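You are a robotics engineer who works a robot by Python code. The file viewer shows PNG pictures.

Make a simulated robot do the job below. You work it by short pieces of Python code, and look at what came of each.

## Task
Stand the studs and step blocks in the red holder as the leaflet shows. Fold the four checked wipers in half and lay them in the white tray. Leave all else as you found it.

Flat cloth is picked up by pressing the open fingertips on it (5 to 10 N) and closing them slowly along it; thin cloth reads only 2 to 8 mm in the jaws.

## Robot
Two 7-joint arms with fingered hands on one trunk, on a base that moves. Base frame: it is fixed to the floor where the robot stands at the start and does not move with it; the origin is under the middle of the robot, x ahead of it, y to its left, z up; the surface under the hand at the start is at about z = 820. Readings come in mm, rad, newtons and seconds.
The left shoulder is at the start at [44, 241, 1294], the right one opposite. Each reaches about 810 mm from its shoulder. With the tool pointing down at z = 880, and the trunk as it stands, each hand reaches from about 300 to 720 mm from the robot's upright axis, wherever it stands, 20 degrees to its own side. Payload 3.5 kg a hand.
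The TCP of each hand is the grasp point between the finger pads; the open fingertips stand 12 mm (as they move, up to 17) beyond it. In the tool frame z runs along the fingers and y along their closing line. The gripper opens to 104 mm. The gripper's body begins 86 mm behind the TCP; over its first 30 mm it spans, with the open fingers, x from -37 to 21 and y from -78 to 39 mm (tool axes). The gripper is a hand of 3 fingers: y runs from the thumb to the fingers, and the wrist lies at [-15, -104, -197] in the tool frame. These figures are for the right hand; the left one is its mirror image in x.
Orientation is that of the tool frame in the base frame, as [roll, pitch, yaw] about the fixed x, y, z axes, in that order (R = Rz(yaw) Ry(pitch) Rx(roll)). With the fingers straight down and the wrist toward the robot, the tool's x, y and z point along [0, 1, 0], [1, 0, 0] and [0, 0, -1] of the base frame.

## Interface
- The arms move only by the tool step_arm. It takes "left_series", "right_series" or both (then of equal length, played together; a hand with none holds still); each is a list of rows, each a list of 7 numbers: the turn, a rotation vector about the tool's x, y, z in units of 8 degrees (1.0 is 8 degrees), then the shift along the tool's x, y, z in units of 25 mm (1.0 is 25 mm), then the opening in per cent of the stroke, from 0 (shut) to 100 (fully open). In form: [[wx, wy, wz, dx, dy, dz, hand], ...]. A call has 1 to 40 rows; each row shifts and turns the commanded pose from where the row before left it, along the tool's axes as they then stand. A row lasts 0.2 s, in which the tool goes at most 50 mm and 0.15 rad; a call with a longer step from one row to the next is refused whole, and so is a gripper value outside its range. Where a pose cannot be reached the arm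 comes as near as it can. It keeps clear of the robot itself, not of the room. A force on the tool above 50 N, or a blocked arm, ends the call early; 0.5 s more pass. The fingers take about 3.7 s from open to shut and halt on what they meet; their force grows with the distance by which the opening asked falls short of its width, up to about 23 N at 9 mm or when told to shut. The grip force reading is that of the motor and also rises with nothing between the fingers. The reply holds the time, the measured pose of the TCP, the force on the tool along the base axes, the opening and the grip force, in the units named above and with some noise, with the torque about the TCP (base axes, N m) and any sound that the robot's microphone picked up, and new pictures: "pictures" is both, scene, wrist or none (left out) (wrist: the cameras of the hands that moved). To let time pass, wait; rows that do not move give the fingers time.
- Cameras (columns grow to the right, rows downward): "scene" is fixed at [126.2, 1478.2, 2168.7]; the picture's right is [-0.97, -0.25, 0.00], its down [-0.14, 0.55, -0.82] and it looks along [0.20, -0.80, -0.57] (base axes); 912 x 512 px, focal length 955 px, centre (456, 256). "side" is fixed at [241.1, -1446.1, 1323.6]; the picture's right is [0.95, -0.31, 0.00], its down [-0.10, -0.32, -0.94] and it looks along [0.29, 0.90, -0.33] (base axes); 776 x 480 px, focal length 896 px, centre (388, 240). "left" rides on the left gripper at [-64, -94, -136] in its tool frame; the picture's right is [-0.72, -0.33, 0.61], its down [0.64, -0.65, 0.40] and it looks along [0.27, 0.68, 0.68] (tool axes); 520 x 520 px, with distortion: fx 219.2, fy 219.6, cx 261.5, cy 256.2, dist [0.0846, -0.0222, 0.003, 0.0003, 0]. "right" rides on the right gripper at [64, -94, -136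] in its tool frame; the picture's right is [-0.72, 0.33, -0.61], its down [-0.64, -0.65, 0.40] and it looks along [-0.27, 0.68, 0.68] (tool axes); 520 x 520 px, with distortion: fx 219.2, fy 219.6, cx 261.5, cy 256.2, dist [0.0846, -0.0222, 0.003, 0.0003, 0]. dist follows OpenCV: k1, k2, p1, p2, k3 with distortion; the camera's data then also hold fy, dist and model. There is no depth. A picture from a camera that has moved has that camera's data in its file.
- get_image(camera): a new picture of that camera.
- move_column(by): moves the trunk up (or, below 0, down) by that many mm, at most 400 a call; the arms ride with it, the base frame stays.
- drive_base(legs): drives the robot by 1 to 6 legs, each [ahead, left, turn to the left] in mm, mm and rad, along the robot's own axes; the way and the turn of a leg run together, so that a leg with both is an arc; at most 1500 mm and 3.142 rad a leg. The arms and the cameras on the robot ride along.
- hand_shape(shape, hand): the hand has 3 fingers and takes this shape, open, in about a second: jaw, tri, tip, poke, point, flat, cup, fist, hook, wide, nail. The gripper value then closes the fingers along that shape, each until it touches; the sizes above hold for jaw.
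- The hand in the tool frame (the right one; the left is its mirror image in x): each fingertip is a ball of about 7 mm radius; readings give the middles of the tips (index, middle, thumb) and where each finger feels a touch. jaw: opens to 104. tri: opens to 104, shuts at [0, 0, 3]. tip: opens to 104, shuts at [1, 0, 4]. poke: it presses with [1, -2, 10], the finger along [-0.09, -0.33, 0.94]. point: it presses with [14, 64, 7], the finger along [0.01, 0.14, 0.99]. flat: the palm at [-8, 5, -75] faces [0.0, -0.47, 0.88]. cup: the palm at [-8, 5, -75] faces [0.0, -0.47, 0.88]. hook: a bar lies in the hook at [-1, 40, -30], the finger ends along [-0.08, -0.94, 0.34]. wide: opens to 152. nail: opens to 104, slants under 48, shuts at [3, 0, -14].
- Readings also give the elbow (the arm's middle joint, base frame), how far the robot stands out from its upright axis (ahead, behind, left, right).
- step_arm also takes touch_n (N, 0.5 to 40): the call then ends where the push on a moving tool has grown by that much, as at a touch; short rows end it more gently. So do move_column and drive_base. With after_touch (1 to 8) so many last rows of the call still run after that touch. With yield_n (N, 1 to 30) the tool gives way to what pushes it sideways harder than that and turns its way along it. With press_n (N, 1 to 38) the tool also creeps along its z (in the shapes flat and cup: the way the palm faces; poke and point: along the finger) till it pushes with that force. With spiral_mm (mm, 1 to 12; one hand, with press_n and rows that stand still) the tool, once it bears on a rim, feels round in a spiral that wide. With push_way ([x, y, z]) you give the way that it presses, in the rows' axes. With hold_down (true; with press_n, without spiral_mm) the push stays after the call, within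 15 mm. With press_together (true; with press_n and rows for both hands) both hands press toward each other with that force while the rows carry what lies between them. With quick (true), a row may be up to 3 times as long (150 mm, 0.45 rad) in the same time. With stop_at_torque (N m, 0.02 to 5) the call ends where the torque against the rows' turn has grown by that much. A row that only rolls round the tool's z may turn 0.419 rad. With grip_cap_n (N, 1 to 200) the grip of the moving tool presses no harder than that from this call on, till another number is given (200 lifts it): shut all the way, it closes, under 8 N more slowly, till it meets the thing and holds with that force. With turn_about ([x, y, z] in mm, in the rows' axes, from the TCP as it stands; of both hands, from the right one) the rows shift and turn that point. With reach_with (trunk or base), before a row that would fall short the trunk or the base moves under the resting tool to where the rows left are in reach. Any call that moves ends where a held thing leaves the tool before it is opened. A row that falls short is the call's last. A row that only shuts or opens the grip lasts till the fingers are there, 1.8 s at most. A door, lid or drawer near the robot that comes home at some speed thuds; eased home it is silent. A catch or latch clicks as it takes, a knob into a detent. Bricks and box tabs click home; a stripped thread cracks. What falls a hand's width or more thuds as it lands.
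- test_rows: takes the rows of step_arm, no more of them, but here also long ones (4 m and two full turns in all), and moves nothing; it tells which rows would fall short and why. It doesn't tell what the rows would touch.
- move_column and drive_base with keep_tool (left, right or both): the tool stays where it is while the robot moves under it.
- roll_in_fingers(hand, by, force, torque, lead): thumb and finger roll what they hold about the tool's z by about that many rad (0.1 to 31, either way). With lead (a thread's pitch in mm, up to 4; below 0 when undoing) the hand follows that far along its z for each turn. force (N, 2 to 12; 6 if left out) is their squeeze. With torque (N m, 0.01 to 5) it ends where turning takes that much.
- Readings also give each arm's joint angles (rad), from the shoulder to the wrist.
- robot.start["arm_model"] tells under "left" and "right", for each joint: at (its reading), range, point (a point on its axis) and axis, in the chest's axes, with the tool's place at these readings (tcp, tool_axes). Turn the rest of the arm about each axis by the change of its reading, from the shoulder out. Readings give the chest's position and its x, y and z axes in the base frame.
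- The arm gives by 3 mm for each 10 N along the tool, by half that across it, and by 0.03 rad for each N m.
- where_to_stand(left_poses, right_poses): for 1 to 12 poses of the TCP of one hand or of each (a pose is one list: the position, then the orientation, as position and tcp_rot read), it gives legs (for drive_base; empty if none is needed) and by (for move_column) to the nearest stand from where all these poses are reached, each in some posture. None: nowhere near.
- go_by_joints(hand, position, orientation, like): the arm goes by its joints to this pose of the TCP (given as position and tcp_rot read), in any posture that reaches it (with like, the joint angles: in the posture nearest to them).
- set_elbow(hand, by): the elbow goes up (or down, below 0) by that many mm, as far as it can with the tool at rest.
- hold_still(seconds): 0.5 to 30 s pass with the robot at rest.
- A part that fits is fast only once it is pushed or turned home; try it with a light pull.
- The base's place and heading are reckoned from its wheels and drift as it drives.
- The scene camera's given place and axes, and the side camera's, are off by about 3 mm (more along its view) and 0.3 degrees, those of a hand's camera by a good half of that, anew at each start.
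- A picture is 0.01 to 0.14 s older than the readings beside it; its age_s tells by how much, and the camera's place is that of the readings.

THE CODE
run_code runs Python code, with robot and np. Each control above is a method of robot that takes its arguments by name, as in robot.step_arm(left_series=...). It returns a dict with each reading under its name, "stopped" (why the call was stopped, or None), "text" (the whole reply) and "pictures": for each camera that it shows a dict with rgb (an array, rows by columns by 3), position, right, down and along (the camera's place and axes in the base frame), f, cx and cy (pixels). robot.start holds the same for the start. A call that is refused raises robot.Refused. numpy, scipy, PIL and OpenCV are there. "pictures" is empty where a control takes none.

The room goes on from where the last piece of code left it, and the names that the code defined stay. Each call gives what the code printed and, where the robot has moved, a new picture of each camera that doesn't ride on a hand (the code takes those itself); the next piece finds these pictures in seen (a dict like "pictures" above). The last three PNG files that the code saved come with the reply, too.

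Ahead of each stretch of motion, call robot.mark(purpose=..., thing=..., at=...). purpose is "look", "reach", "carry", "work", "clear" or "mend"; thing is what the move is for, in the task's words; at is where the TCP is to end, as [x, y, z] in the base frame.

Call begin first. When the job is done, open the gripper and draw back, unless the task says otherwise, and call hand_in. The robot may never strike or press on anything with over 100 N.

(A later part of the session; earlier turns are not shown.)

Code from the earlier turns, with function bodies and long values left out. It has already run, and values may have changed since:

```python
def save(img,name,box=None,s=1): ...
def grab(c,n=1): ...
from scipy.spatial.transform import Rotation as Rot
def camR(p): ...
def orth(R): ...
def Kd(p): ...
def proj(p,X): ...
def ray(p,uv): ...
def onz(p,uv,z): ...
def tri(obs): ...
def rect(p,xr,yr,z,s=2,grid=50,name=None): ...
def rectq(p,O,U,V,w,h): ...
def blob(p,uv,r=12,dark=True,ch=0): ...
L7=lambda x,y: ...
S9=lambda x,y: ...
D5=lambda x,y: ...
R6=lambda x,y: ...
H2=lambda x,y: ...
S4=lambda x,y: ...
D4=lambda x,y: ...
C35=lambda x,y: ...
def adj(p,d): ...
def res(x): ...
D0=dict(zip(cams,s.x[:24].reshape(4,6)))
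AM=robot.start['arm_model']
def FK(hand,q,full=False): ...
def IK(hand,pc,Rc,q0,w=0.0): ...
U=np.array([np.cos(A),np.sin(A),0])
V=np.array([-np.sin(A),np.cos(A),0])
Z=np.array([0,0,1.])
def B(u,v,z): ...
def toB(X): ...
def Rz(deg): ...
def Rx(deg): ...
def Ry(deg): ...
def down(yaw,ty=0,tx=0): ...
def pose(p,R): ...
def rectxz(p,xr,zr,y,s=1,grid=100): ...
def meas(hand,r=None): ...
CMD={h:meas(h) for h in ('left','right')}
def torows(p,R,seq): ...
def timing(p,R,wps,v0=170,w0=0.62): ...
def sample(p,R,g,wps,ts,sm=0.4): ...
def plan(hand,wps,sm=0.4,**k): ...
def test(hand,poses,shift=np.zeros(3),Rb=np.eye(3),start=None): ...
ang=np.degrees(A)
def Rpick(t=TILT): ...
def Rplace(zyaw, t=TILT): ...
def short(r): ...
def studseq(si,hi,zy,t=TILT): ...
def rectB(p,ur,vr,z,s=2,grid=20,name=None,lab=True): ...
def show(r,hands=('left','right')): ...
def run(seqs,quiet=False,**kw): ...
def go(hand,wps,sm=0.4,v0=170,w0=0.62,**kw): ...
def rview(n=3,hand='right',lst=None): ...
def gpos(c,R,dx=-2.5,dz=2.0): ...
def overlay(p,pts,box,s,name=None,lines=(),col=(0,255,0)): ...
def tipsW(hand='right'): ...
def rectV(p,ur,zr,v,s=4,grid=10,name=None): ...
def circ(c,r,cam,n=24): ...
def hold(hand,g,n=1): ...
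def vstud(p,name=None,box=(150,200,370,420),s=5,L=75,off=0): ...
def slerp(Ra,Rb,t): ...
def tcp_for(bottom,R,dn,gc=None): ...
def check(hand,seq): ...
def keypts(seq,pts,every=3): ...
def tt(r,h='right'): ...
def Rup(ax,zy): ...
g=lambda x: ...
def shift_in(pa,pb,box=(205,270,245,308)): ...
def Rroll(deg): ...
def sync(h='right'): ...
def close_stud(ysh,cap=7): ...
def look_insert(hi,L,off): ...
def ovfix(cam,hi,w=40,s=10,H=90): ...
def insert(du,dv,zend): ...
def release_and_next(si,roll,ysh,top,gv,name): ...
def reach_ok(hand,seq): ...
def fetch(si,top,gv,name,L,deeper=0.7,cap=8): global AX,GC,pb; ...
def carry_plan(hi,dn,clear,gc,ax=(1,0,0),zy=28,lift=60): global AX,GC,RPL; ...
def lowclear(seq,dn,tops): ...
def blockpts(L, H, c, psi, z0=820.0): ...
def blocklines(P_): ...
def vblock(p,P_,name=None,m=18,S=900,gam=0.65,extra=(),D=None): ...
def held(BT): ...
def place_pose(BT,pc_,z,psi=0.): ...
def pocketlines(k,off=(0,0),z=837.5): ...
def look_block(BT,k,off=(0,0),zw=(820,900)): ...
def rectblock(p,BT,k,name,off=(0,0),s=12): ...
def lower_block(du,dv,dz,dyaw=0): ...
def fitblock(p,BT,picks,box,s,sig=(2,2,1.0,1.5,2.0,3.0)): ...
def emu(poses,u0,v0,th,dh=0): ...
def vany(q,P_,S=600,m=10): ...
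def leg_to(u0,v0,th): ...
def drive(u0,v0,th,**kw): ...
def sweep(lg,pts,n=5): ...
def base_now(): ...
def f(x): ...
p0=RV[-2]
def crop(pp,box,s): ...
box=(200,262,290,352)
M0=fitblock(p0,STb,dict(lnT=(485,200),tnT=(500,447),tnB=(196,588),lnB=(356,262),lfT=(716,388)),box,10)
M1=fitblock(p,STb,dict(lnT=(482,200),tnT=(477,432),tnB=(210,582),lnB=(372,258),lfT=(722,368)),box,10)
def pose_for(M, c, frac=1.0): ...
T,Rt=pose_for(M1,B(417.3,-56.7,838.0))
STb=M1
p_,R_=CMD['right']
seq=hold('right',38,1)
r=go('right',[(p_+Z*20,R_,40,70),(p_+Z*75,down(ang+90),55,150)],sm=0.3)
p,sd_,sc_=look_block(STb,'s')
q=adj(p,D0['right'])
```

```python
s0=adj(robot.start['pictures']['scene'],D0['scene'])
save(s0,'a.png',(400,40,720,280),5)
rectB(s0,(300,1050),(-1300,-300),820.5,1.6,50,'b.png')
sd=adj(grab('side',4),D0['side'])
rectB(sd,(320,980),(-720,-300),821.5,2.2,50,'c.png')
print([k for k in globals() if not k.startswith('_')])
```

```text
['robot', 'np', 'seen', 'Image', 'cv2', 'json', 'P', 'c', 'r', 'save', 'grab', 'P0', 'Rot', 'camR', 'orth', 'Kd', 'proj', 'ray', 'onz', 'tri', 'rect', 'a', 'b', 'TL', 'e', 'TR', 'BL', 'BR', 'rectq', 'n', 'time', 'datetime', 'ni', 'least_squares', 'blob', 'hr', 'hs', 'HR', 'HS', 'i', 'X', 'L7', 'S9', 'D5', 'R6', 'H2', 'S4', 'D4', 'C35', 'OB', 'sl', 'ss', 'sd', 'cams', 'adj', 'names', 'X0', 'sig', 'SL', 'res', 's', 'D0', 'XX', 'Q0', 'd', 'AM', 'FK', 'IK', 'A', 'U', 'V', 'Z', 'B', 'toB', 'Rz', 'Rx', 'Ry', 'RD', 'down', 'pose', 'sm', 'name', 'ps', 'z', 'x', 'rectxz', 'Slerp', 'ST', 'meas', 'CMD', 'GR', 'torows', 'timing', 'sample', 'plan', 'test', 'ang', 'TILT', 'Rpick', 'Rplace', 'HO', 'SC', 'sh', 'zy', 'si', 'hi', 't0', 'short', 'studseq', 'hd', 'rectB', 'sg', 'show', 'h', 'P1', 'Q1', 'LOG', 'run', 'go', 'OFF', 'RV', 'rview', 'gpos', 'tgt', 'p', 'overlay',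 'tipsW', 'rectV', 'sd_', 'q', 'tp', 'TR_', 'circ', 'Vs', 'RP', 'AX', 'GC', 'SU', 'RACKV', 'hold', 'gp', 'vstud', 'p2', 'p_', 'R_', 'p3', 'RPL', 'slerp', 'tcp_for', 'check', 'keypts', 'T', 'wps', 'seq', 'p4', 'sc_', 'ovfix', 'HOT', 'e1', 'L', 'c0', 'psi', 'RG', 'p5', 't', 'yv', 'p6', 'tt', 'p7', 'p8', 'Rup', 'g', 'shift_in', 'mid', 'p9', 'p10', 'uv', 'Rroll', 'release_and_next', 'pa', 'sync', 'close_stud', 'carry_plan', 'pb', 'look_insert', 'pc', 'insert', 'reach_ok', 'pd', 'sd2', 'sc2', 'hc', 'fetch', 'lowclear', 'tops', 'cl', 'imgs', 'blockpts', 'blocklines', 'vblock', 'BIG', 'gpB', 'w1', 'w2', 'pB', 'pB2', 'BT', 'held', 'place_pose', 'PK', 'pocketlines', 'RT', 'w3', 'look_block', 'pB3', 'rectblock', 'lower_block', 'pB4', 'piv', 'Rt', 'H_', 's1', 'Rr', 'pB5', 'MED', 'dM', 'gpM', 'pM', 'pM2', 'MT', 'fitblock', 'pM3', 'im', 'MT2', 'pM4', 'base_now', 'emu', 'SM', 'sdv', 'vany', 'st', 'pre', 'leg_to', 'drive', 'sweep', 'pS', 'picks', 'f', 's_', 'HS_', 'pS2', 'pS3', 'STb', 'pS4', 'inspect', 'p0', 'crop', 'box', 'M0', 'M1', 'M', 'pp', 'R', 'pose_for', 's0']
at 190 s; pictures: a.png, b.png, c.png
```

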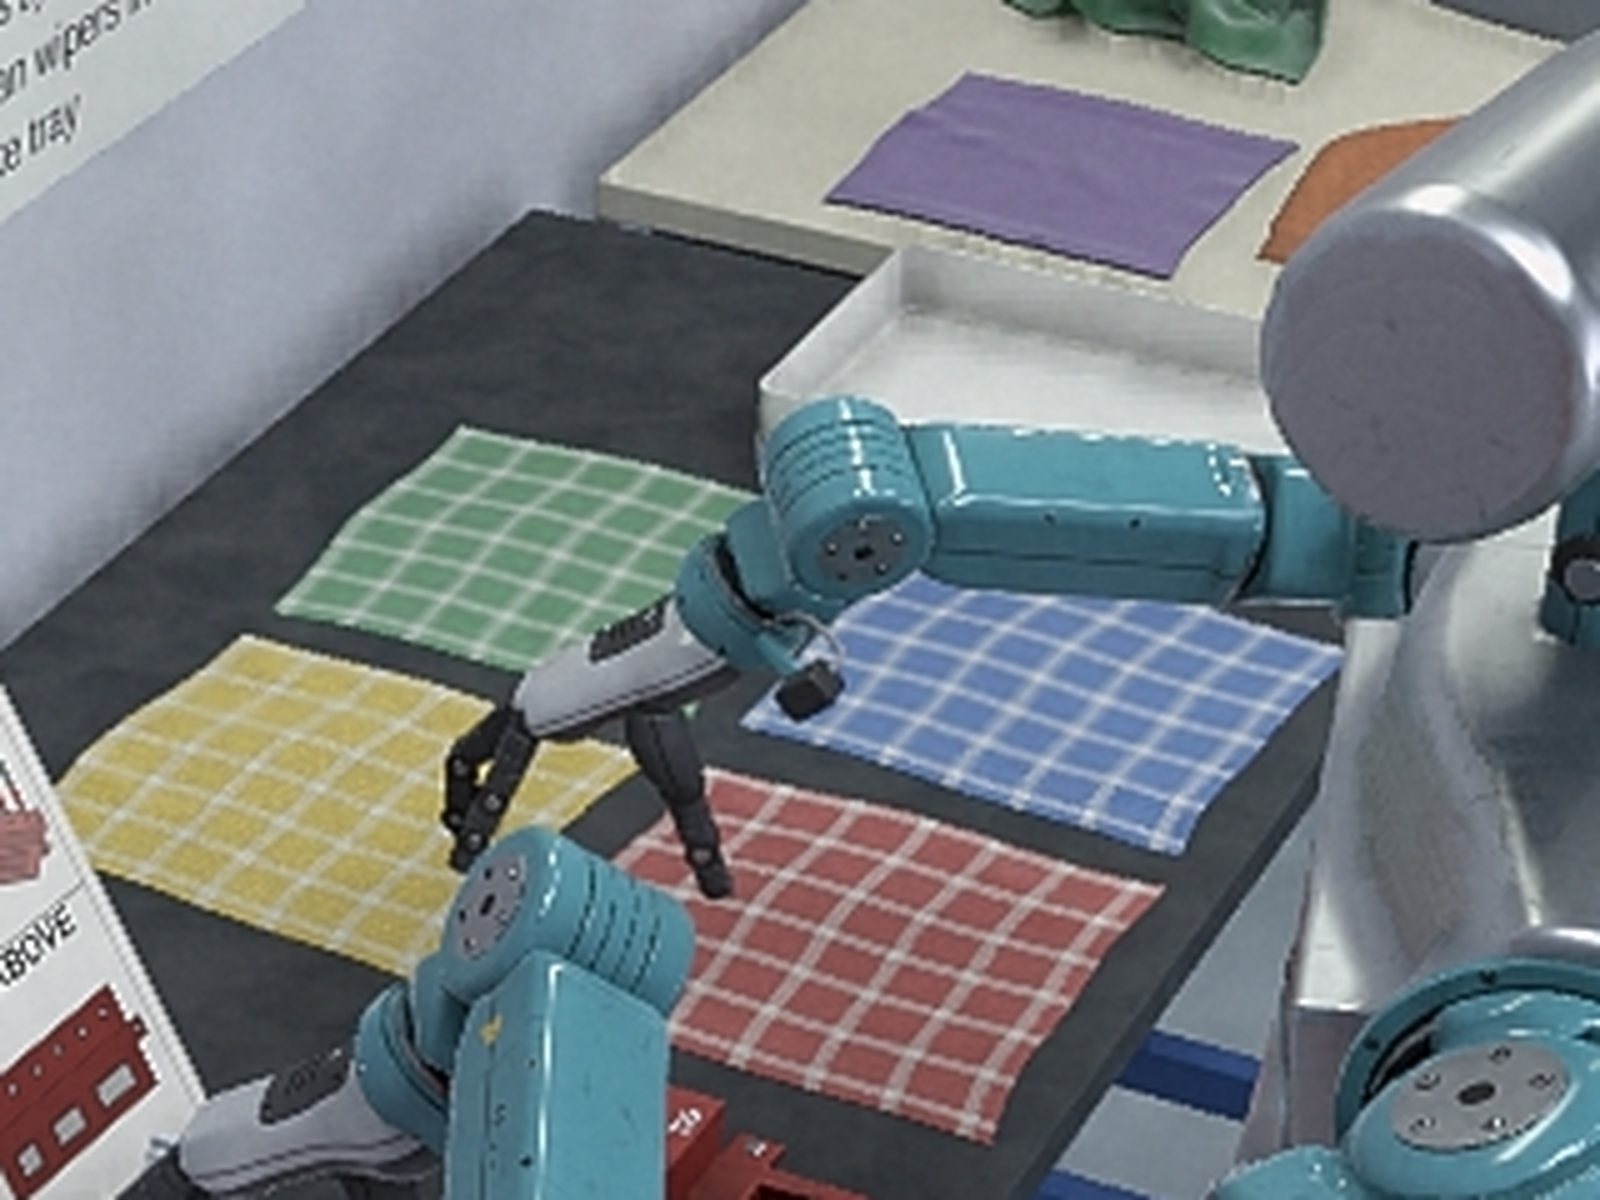

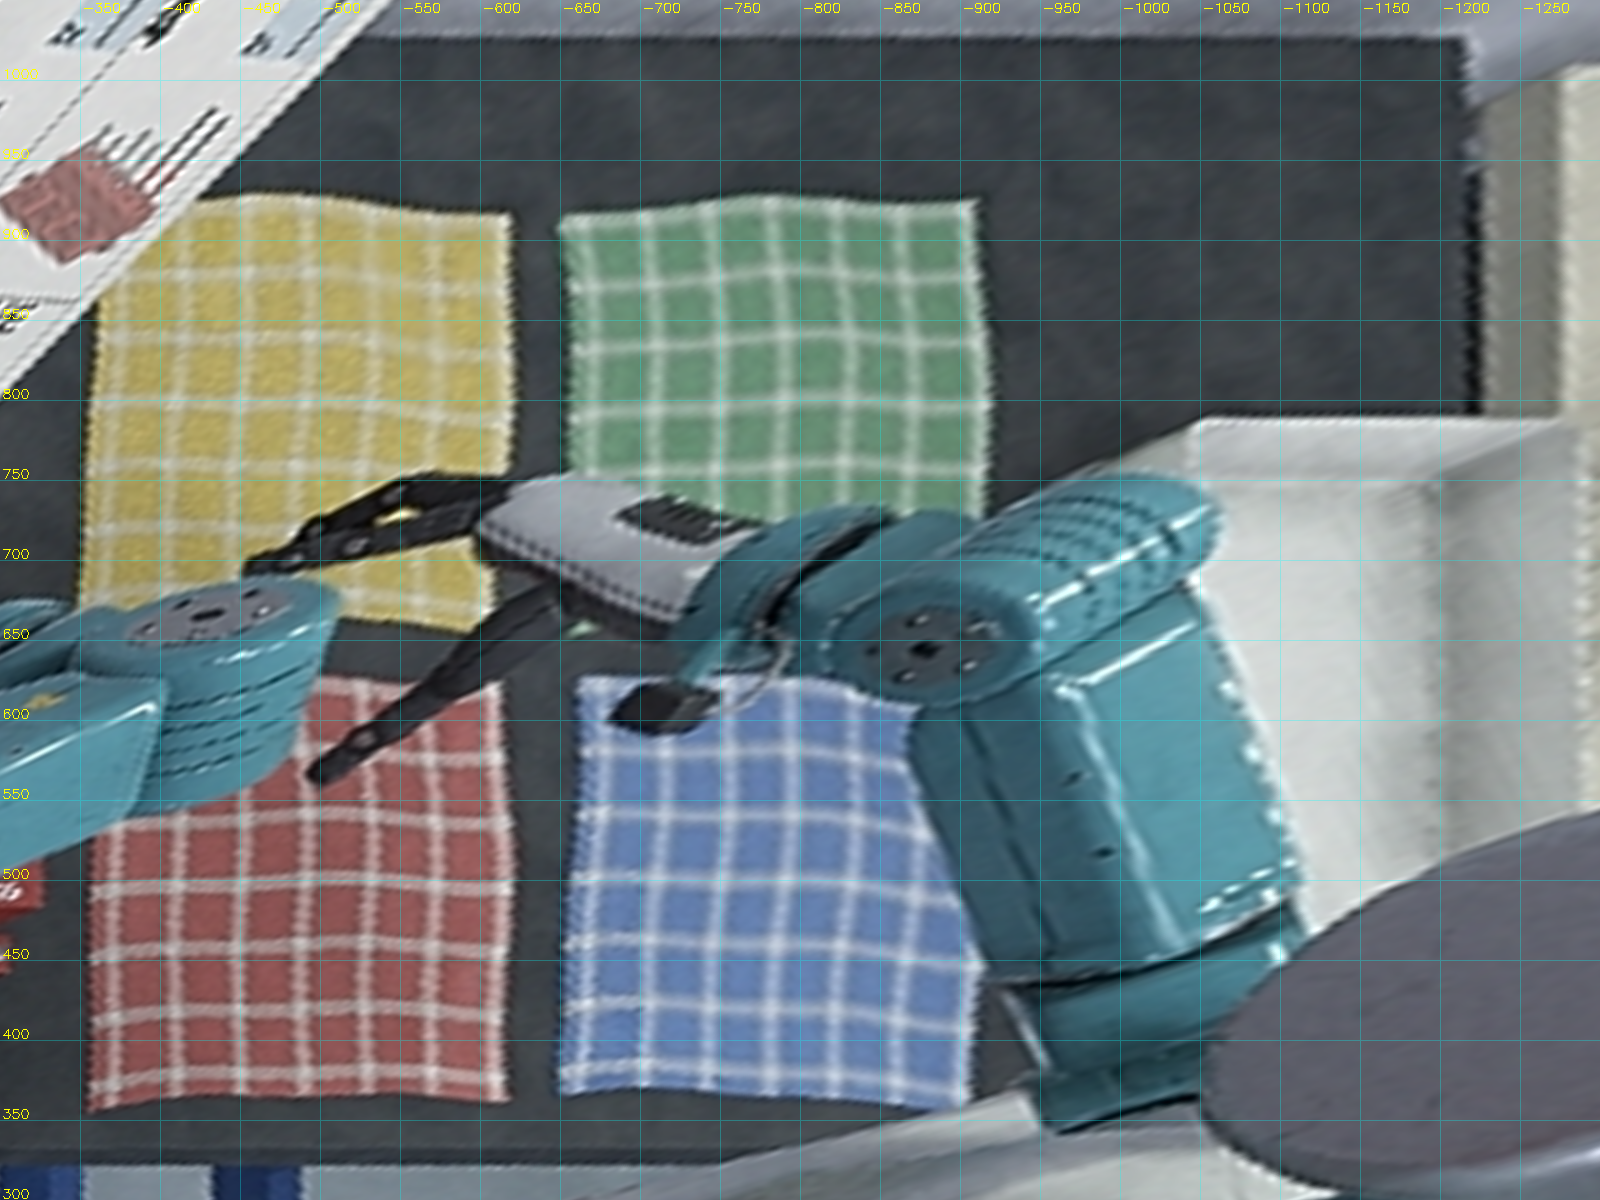

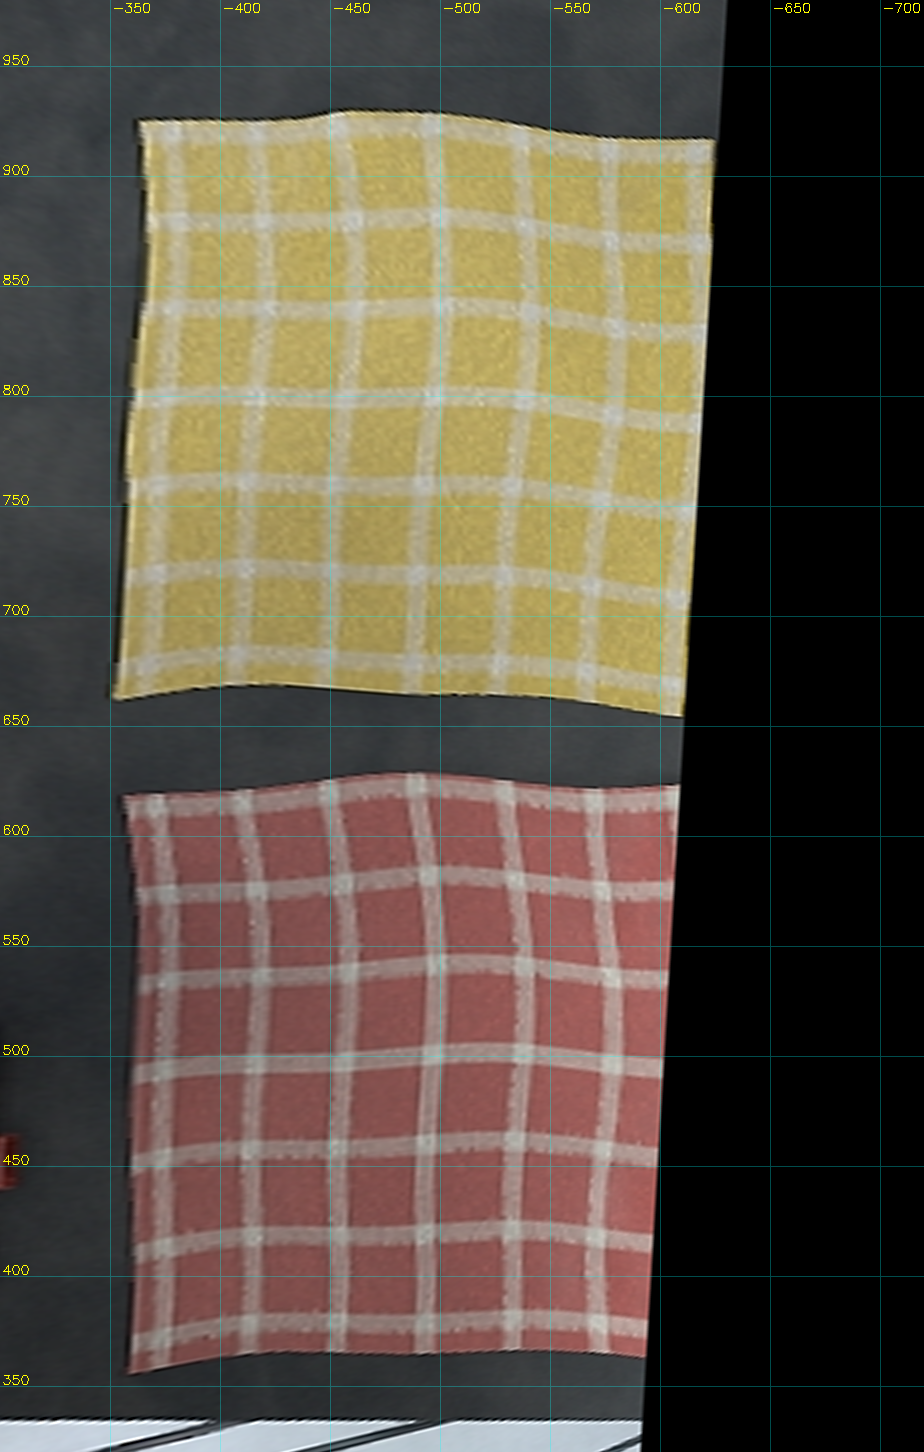

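```python
def pairposes(c,R,d): return {'left':(np.array(c)+R[:,0]*d,R),'right':(np.array(c)-R[:,0]*d,R)}
def test2(cps,st,dh=0,d=108,show_=False,pre=True):
    # cps: list of (centre,R) in the true frame for stand st
    a={}
    b0,h0=base_now()
    ready=(b0+Rz(h0)@np.array([400,0,1020.]),down(h0))
    e=([ready] if pre else [])+emu(cps,*st,dh)
    # subdivide
    full=[e[0]]
    for (p1,R1),(p2,R2) in zip(e[:-1],e[1:]):
        n=max(1,int(np.ceil(np.degrees(Rot.from_matrix(R1.T@R2).magnitude())/20)))
        for k in range(1,n+1): full.append((p1+(p2-p1)*k/n,slerp(R1,R2,k/n)))
    for h in ('left','right'):
        a[h+'_series']=torows(*CMD[h],[(*pairposes(c,R,d)[h],40) for c,R in full])
    t=robot.test_rows(**a)['text']
    return t if show_ else ('ok' if t.startswith('every') else f'n={len(full)} '+t.split('\n')[0][:200])
sync('left'); sync('right')
def laypath(uc=585,al=-12):
    return [(B(uc,-1100,1030),down(ang-90)),(B(uc,-1165,965),down(ang-90)),(B(uc,-1110,890),down(ang-90,0,al/2)),(B(uc,-1040,836),down(ang-90,0,al)),(B(uc,-1020,930),down(ang-90,0,al))]
for st in [(140,-830,-35),(130,-880,-35),(120,-900,-30),(120,-850,-45),(130,-930,-20),(100,-940,-30),(140,-900,-40),(120,-950,-40)]:
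    print(st,test2(laypath(),st))
```

```text
(140, -830, -35) ok
(130, -880, -35) n=8 right hand would fall short: row 7, 8 (row 7: joint 2, 6 at its end (1 is at the shoulder); short by 12.0 mm and 0.017 rad; no clear posture reaches the last pose from here; it does with the base 71.0
(120, -900, -30) n=9 right hand would fall short: row 8, 9 (row 8: joint 2, 6 at its end (1 is at the shoulder); short by 9.0 mm and 0.017 rad; no clear posture reaches the last pose from here; it does with the base 71.0 
(120, -850, -45) n=8 right hand would fall short: row 7, 8 (row 7: joint 2, 6 at its end (1 is at the shoulder); short by 42.0 mm and 0.052 rad; no clear posture reaches the last pose from here; it does with the base 0.0 
(130, -930, -20) n=9 right hand would fall short: row 9 (row 9: joint 2, 6, 7 at its end (1 is at the shoulder); short by 13.0 mm and 0.0 rad; the last pose is in reach with the trunk moved by -200.0 mm; with reach_with t
(100, -940, -30) n=9 right hand would fall short: row 8, 9 (row 8: joint 2, 6 at its end (1 is at the shoulder); short by 54.0 mm and 0.07 rad; no clear posture reaches the last pose from here; it does with the base 0.0 m
(140, -900, -40) n=8 right hand would fall short: row 7, 8 (row 7: joint 2, 6 at its end (1 is at the shoulder); short by 50.0 mm and 0.07 rad; no clear posture reaches the last pose from here; it does with the base 0.0 m
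(120, -950, -40) n=8 right hand would fall short: row 4, 6, 7, 8 (row 4: joint 2, 6 at its end (1 is at the shoulder); short by 4.0 mm and 0.017 rad; no clear posture reaches the last pose from here; it does with the base
at 190 s; pictures: scene, side
```

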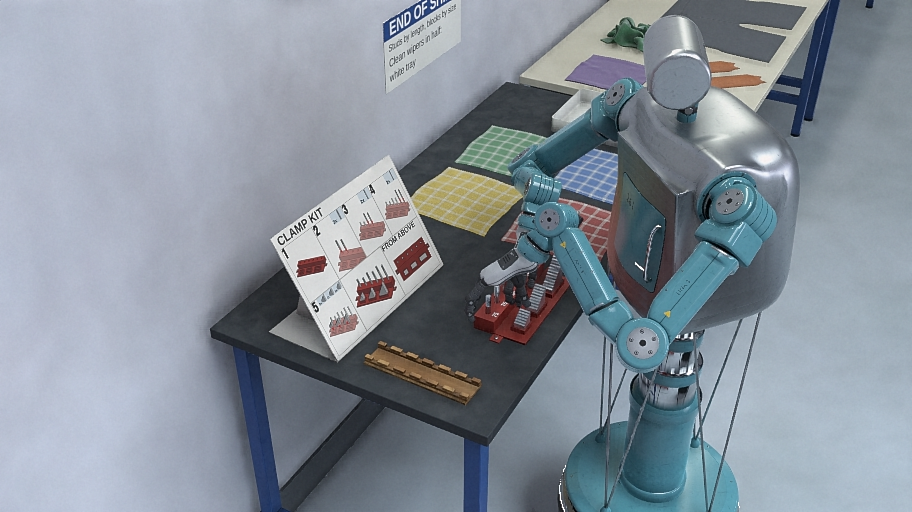

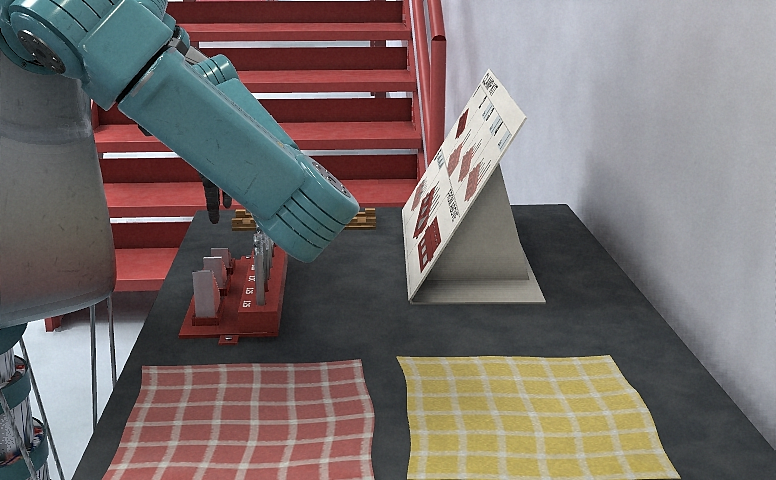

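```python
print({h:AM[h]['range'] for h in AM})
print(AM['right']['point'],AM['right']['axis'])
def layA(uc=585,al=-10): # drag toward +v
    return [(B(uc,-1100,1030),down(ang-90)),(B(uc,-1165,965),down(ang-90)),(B(uc,-1110,890),down(ang-90,0,al/2)),(B(uc,-1045,836),down(ang-90,0,al)),(B(uc,-1030,930),down(ang-90,0,0))]
def layB(uc=585,al=12): # drag toward -v
    return [(B(uc,-940,1030),down(ang-90)),(B(uc,-980,965),down(ang-90)),(B(uc,-1035,890),down(ang-90,0,al/2)),(B(uc,-1100,836),down(ang-90,0,al)),(B(uc,-1115,930),down(ang-90,0,al))]
for nm,lay in (('A',layA),('B',layB)):
  for th in (-15,-25,-35,-45):
    out=[]
    for v0 in (-740,-780,-820,-860,-900,-940):
        t=test2(lay(),(135,v0,th)); out.append('ok' if t=='ok' else ('L' if 'left hand' in t else '')+('R' if 'right hand' in t else '')+t[t.find('row'):t.find('(')].replace('row ',''))
    print(nm,th,out)
```

```text
{'left': [[-1.15192, 2.96706], [-0.40143, 2.56563], [-2.56563, 2.56563], [0.03491, 2.51327], [-2.86234, 2.86234], [-2.00713, 2.00713], [-3.00197, 3.00197]], 'right': [[-1.15192, 2.96706], [-0.40143, 2.56563], [-2.56563, 2.56563], [0.03491, 2.51327], [-2.86234, 2.86234], [-2.00713, 2.00713], [-3.00197, 3.00197]]}
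[[20.0, -173.5, 0.0], [20.0, -240.5, 0.0], [27.1, -318.6, -45.1], [72.3, -498.8, -149.4], [163.8, -481.2, -140.2], [327.5, -398.1, -94.0], [363.4, -398.1, -135.6]] [[0.0, -1.0, 0.0], [-0.9879, 0.0, -0.1554], [0.0784, -0.8634, -0.4985], [0.0089, -0.4994, 0.8663], [0.8648, 0.4389, 0.2441], [0.3592, -0.8802, 0.3101], [0.6538, 0.0002, -0.7567]]
A -15 ['L5, 6, 7, 8, 9 ', 'L5, 6, 7, 8, 9 ', 'L5, 6, 7, 8 ', 'L6, 7 ', 'L6 ', 'R7, 8, 9 ']
A -25 ['L5, 6, 7, 8 ', 'L6, 7 ', 'L6, 7 ', 'ok', 'ok', 'R8 ']
A -35 ['L5, 6 ', 'L5 ', 'ok', 'ok', 'R7 ', 'R7, 8 ']
A -45 ['ok', 'ok', 'ok', 'R7, 8 ', 'R7, 8 ', 'R4, 6, 7, 8 ']
B -15 ['L7, 8, 9 ', 'L7, 8, 9 ', 'L7, 8, 9 ', 'L8, 9 ', 'L8, 9 ', 'R5, 6, 7, 8 ']
B -25 ['L7, 8, 9 ', 'L8, 9 ', 'L8, 9 ', 'L8 ', 'R5 ', 'R5, 6 ']
B -35 ['L7, 8 ', 'L7, 8 ', 'ok', 'R4, 5 ', 'R4, 5 ', 'R4, 5, 6 ']
B -45 ['L7 ', 'R4 ', 'R4, 5 ', 'R4, 5, 6 ', 'R4, 5, 6 ', 'R3, 4, 5, 6, 7 ']
at 190 s; pictures: scene, side
```

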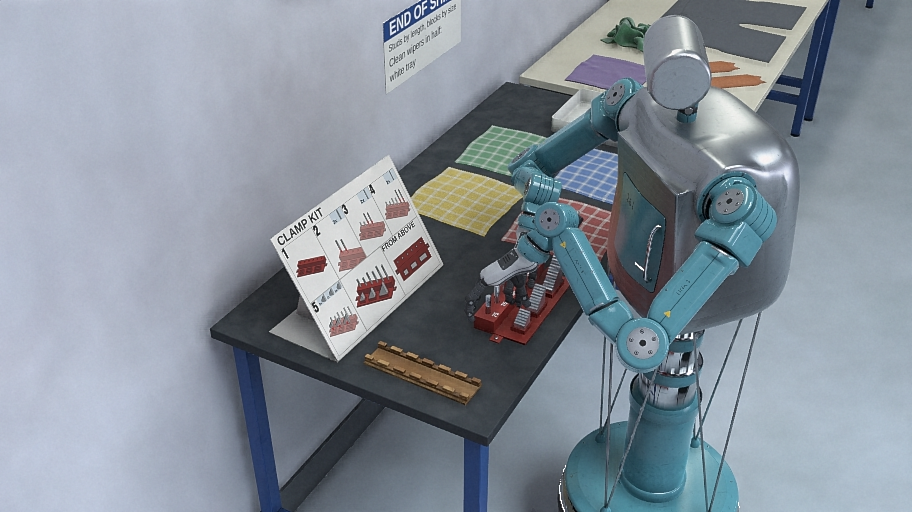

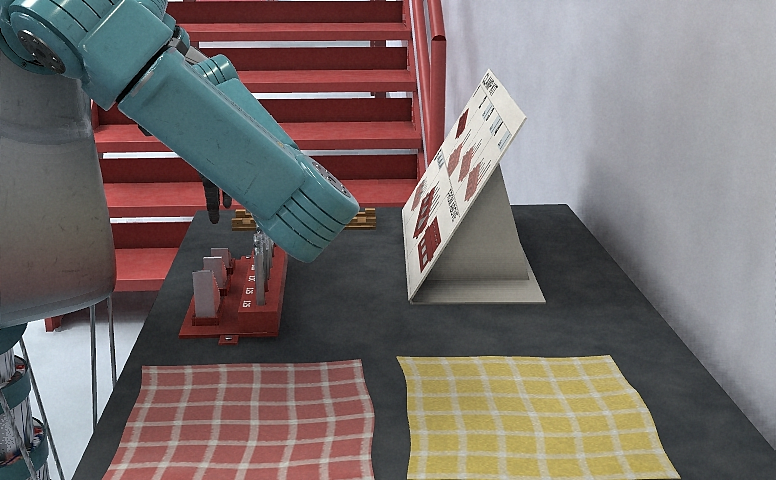

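```python
def pickpath(u,v,x_up=0): return [(B(u,v,1000),down(ang)),(B(u,v,831),down(ang)),(B(u,v,1030),down(ang))]
for st in [(135,-488,0),(100,-488,0),(70,-488,0)]: print(st,test2(pickpath(492,-488),st))
for st in [(135,-488,0),(150,-488,0),(150,-560,0),(150,-600,10)]: print(st,test2(pickpath(793,-490),st))
b0,h0=base_now()
c=b0+Rz(h0)@np.array([412,0,1000.]); R=down(h0); PP=pairposes(c,R,108)
print({h:toB(PP[h][0]) for h in PP})
pr,Rr_=CMD['right']
wR=[(pr+Z*45,slerp(Rr_,R,0.25),50),(PP['right'][0],R,45)]
sR=plan('right',wR,0.4); sL=plan('left',[(PP['left'][0],R,45,None,len(sR)*0.2-0.4)],0.4)
print(len(sR),len(sL),reach_ok('right',sR),reach_ok('left',sL))
keypts(sR,[(0,0,12),(0,55,12),(0,-60,12)],2)
sweep(leg_to(80,-488,0),[PP['left'][0],PP['right'][0]])
```

```text
(135, -488, 0) n=4 left hand would fall short: row 2, 4 (row 2: joint 4, 6 at its end (1 is at the shoulder); short by 8.0 mm and 0.0 rad; the last pose is in reach with the trunk moved by 50.0 mm; with reach_with the r
(100, -488, 0) ok
(70, -488, 0) ok
(135, -488, 0) ok
(150, -488, 0) ok
(150, -560, 0) ok
(150, -600, 10) ok
{'left': array([ 341.18,   78.97, 1000.  ]), 'right': array([ 494.13,  -73.55, 1000.  ])}
9 9 True True
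0 [415. -55. 920.] [416.   0. 920.] [ 413. -115.  920.]
2 [421. -56. 956.] [433.  -2. 956.] [ 407. -115.  956.]
4 [449. -63. 971.] [472. -13. 971.] [ 423. -117.  971.]
6 [479. -70. 982.] [513. -27. 982.] [ 442. -117.  982.]
8 [494. -74. 988.] [533. -35. 988.] [ 452. -116.  988.]
0.0 [ 127. -289.    0.] [[341.0, 79.0, 1000.0], [494.0, -74.0, 1000.0]]
0.25 [ 130. -341.    0.] [[412.0, -22.0, 1000.0], [533.0, -202.0, 1000.0]]
0.5 [ 123. -393.    0.] [[462.0, -135.0, 1000.0], [545.0, -335.0, 1000.0]]
0.75 [ 106. -443.    0.] [[489.0, -256.0, 1000.0], [531.0, -468.0, 1000.0]]
1.0 [  80. -488.    0.] [[492.0, -380.0, 1000.0], [492.0, -596.0, 1000.0]]
at 190 s; pictures: scene, side
```

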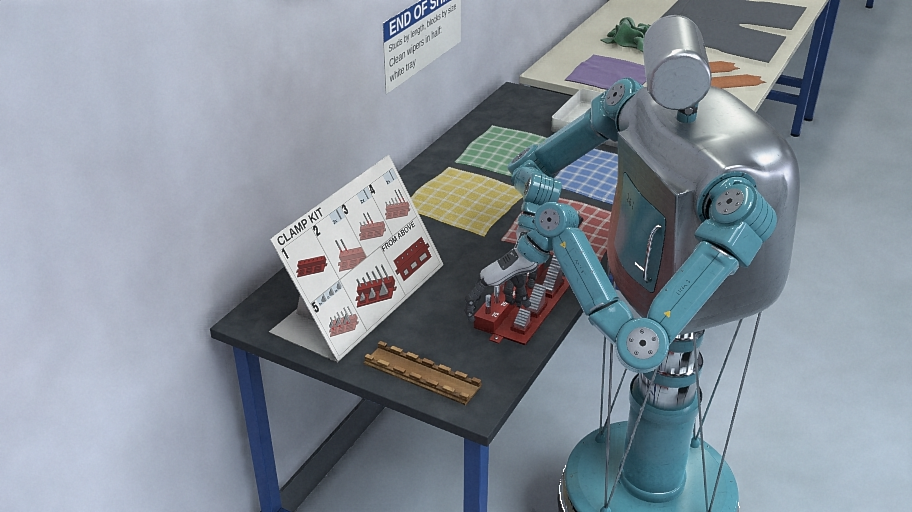

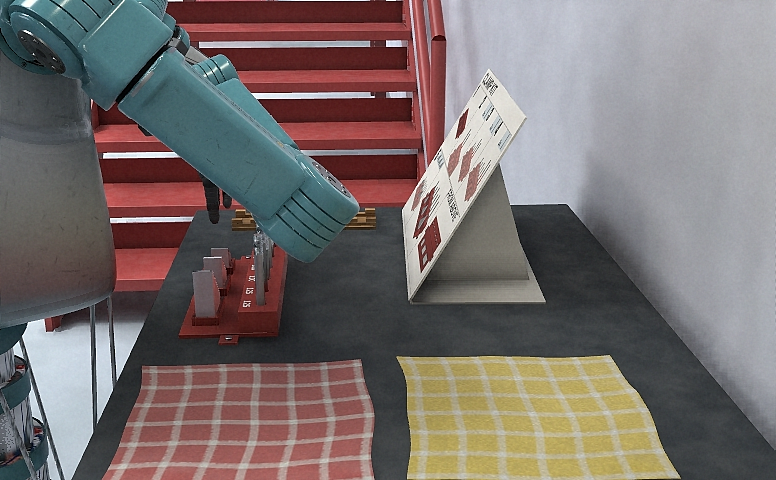

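```python
robot.mark(purpose='reach',thing='red checked wiper',at=list(map(float,B(492,-596,832))))
r=run({'left':sL,'right':sR},grip_cap_n=200)
if not r['stopped']:
    r=drive(80,-488,0)
WL=[];WR=[]
pl=rview(3,'left',WL); pr=rview(3,'right',WR)
def gam(p,g=0.7):
    q=dict(p); q['rgb']=(255*(p['rgb']/255.)**g).astype(np.uint8); return q
save(np.hstack([gam(pl)['rgb'],gam(pr)['rgb']]),'a.png',None,1.7)
def both(pl,pr,ur,vr,z,s,grid=20,name='b.png'):
    save(np.hstack([rectB(gam(adj(pl,D0['left'])),ur,vr,z,s,grid),rectB(gam(adj(pr,D0['right'])),ur,vr,z,s,grid)]),name)
both(pl,pr,(340,660),(-640,-330),822,3)
```

```text
t 192.5 stopped: None base [50.6, -311.5, 0.534] chest [84.6, -293.6, 1237.7]
  left B [ 341.24   79.16 1000.4 ] err [0.11 0.16 0.4 ] [-0.02 -0.    0.02] F [0.0, 0.7, -0.3] w 46.4 gf 0.0 elb [98.0, 135.0, 1055.0]
    q [0.901, 0.49, -0.934, 2.349, 0.454, -1.993, 1.157] tips [[-6.0, 29.9, 3.9], [10.1, 30.0, 3.5], [0.8, -31.1, 2.6]]
  right B [494.27 -73.49 999.7 ] err [ 0.16  0.02 -0.3 ] [0.02 0.23 0.25] F [-0.6, 0.6, 0.0] w 47.0 gf 0.1 elb [461.0, -482.0, 1047.0]
    q [0.876, 0.463, -0.915, 2.344, 0.421, -2.009, 1.136] tips [[6.2, 31.0, 4.5], [-10.8, 31.2, 4.0], [0.0, -31.9, 3.6]]
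  > left joints allow a turn about the tool's z of: [4.363, -1.396]
  > right joints allow a turn about the tool's z of: [0.0, -4.363]
leg [-122.57 -170.22   -0.79] -> base [  87.15 -488.09    0.  ] -0.7870272039706574
t 195.1 stopped: None base [-37.4, -494.4, -0.262] chest [-7.3, -503.3, 1237.7]
  left B [ 493.95 -384.82 1000.3 ] err [0. 0. 0.] [0. 0. 0.] F [0.1, -0.1, -0.7] w 46.7 gf 0.2 elb [310.0, -215.0, 1054.0]
    q [0.902, 0.489, -0.934, 2.347, 0.452, -1.995, 1.157] tips [[-6.0, 29.9, 3.9], [10.1, 30.0, 3.5], [0.8, -31.1, 2.6]]
  right B [ 490.56 -600.48  999.6 ] err [0. 0. 0.] [0. 0. 0.] F [0.3, -0.3, -0.6] w 47.0 gf 0.1 elb [119.0, -905.0, 1047.0]
    q [0.876, 0.463, -0.915, 2.346, 0.421, -2.009, 1.134] tips [[6.2, 31.0, 4.5], [-10.8, 31.2, 4.0], [0.0, -31.9, 3.6]]
at 195 s; pictures: scene, side, a.png, b.png
```

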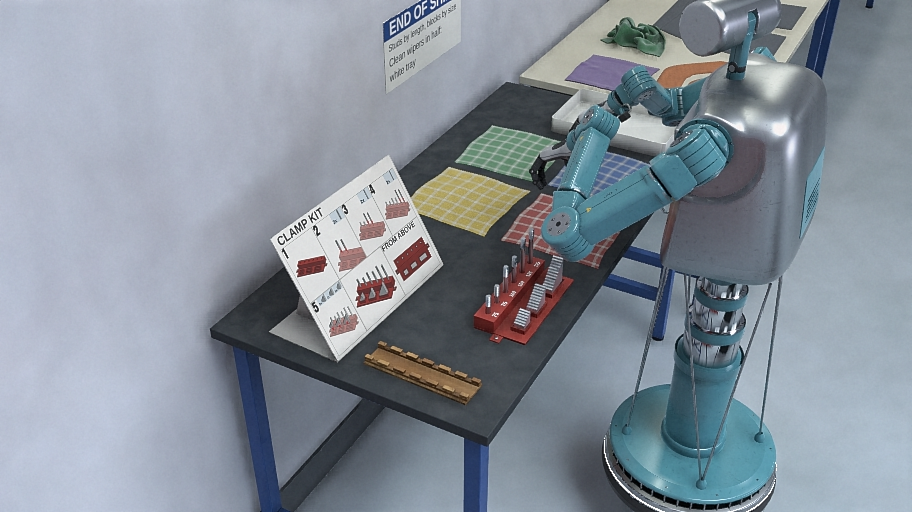

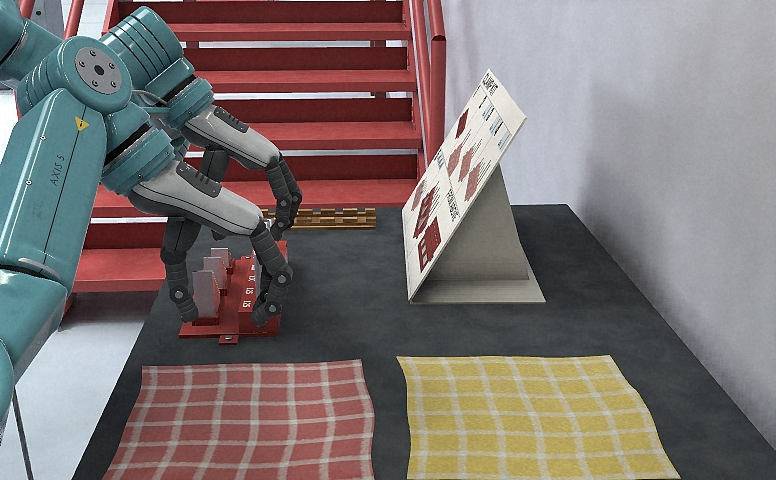

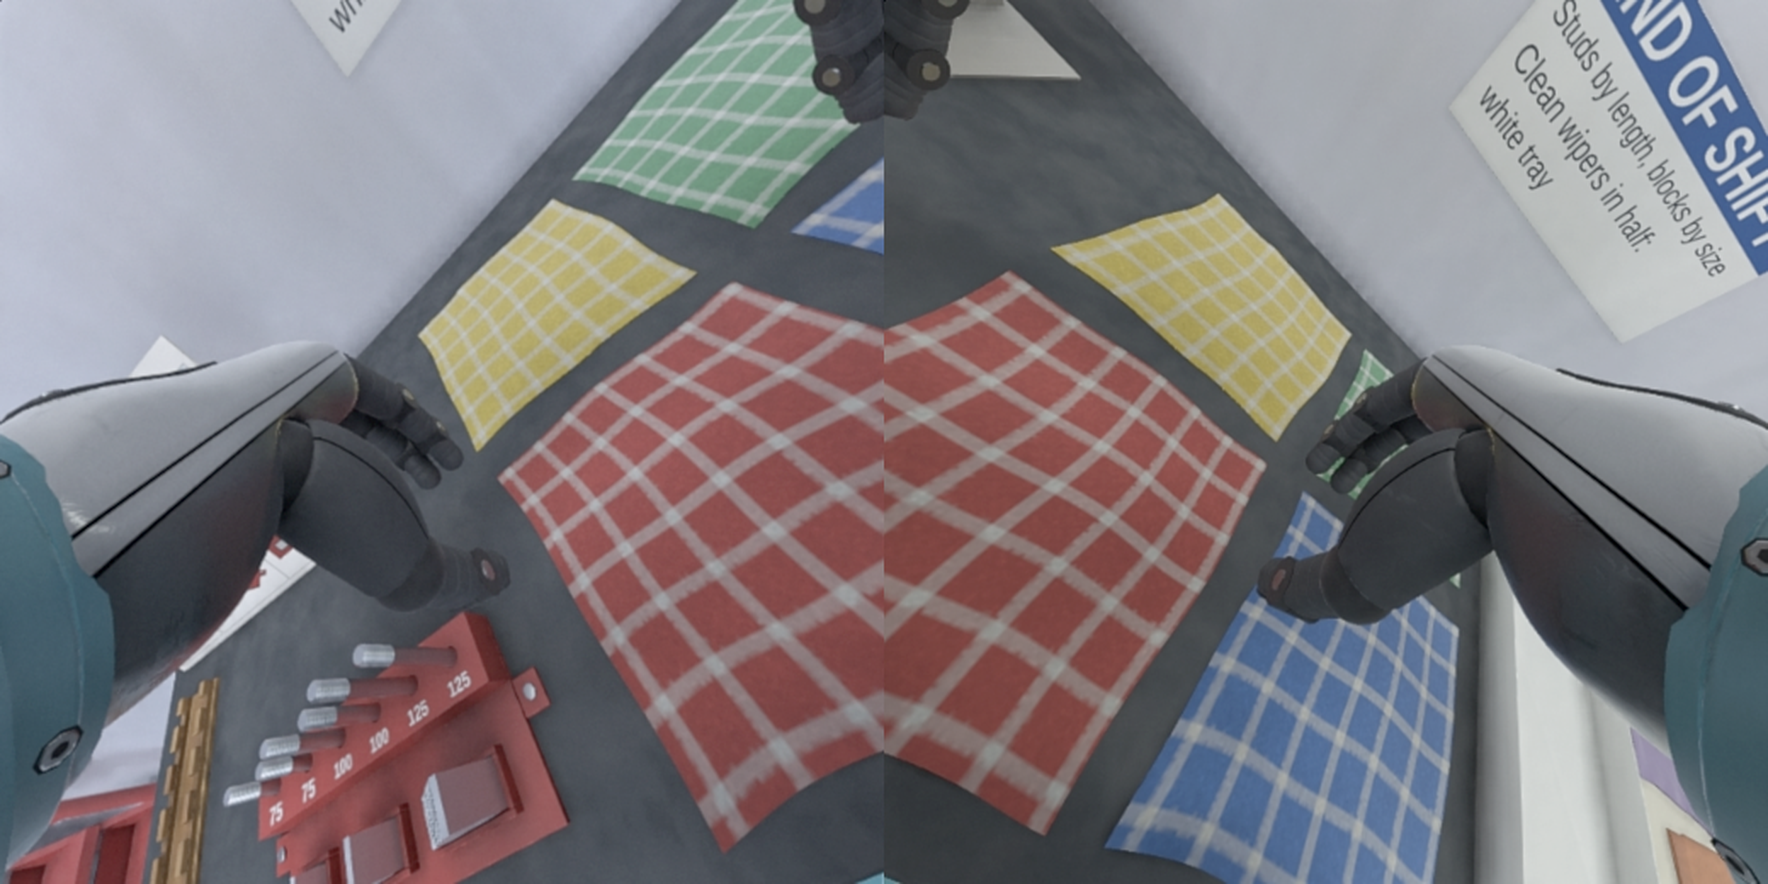

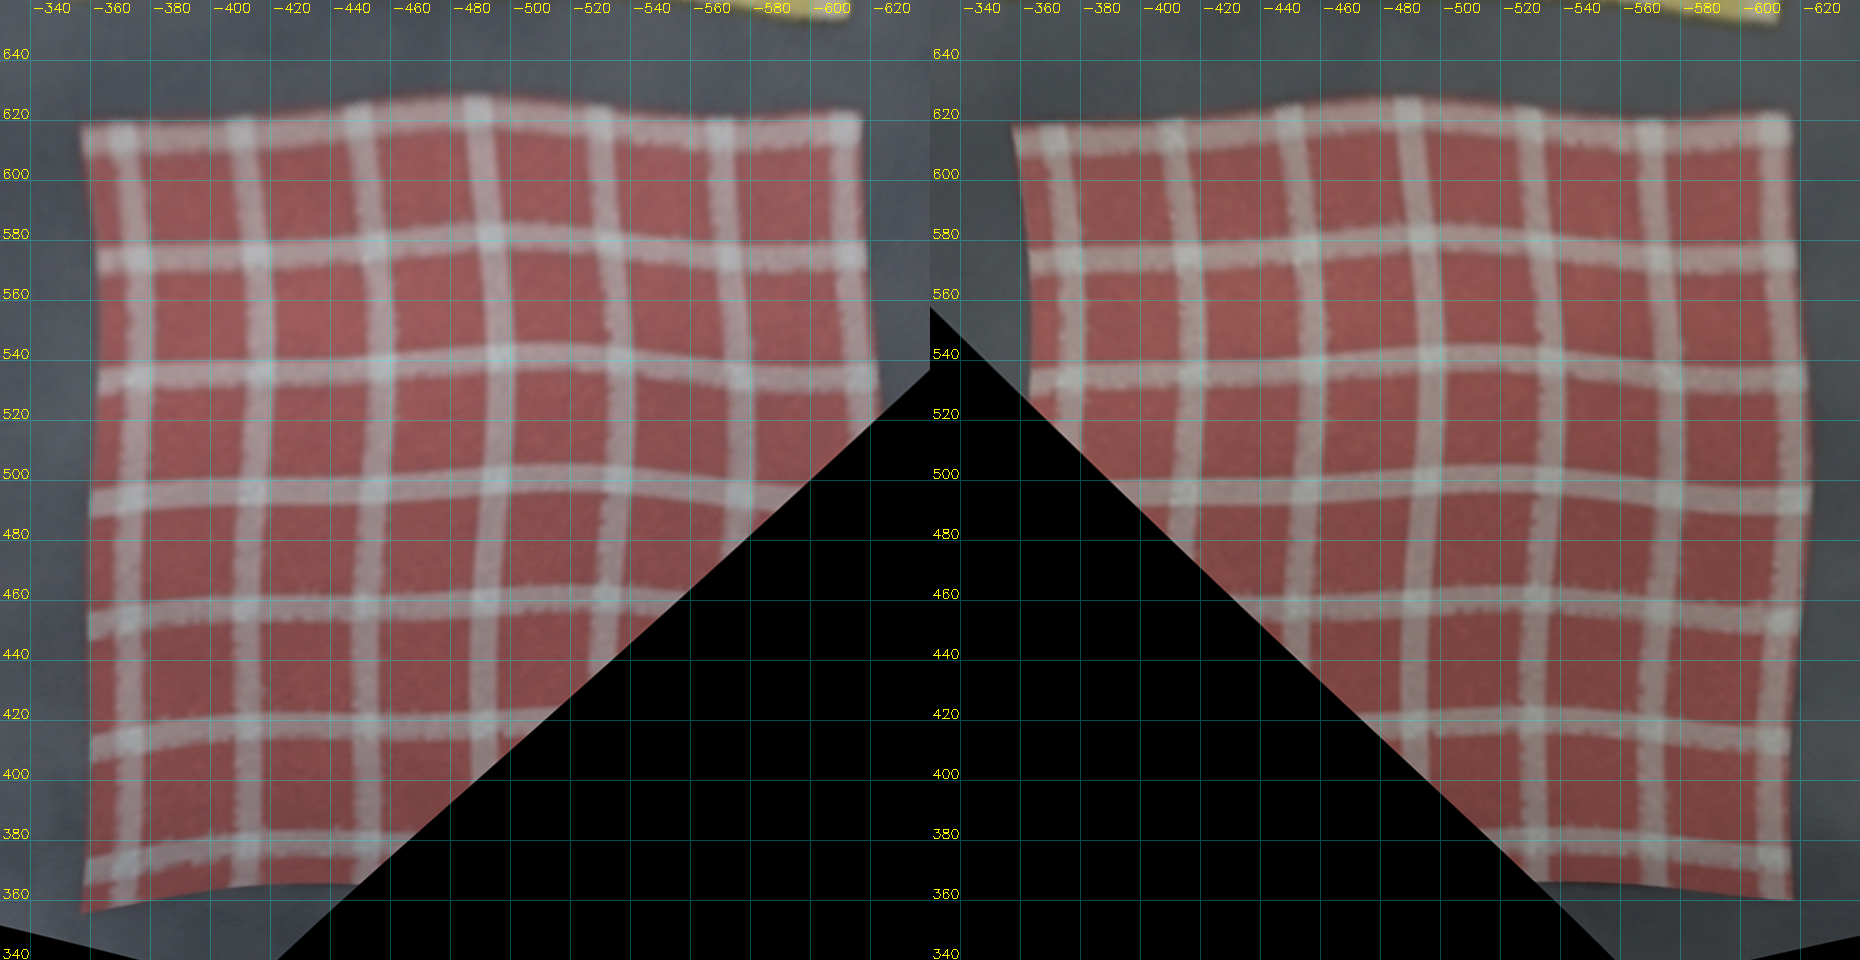

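```python
sc=adj(grab('scene',5),D0['scene']); SC1=sc
def boxlines(u0,u1,v0,v1,z0,z1):
    c=[(u0,v0),(u1,v0),(u1,v1),(u0,v1)]
    L=[np.array([B(*x,z) for x in c+c[:1]]) for z in (z0,z1)]+[np.array([B(*x,z0),B(*x,z1)]) for x in c]
    return L
save(sc,'a.png',(535,70,705,175),10)
rectB(sc,(330,820),(-1250,-900),870,3,20,'b.png')
rectB(gam(adj(pr,D0['right'])),(330,820),(-1250,-850),870,3,20,'c.png')
```

```text
at 195 s; pictures: a.png, b.png, c.png
```

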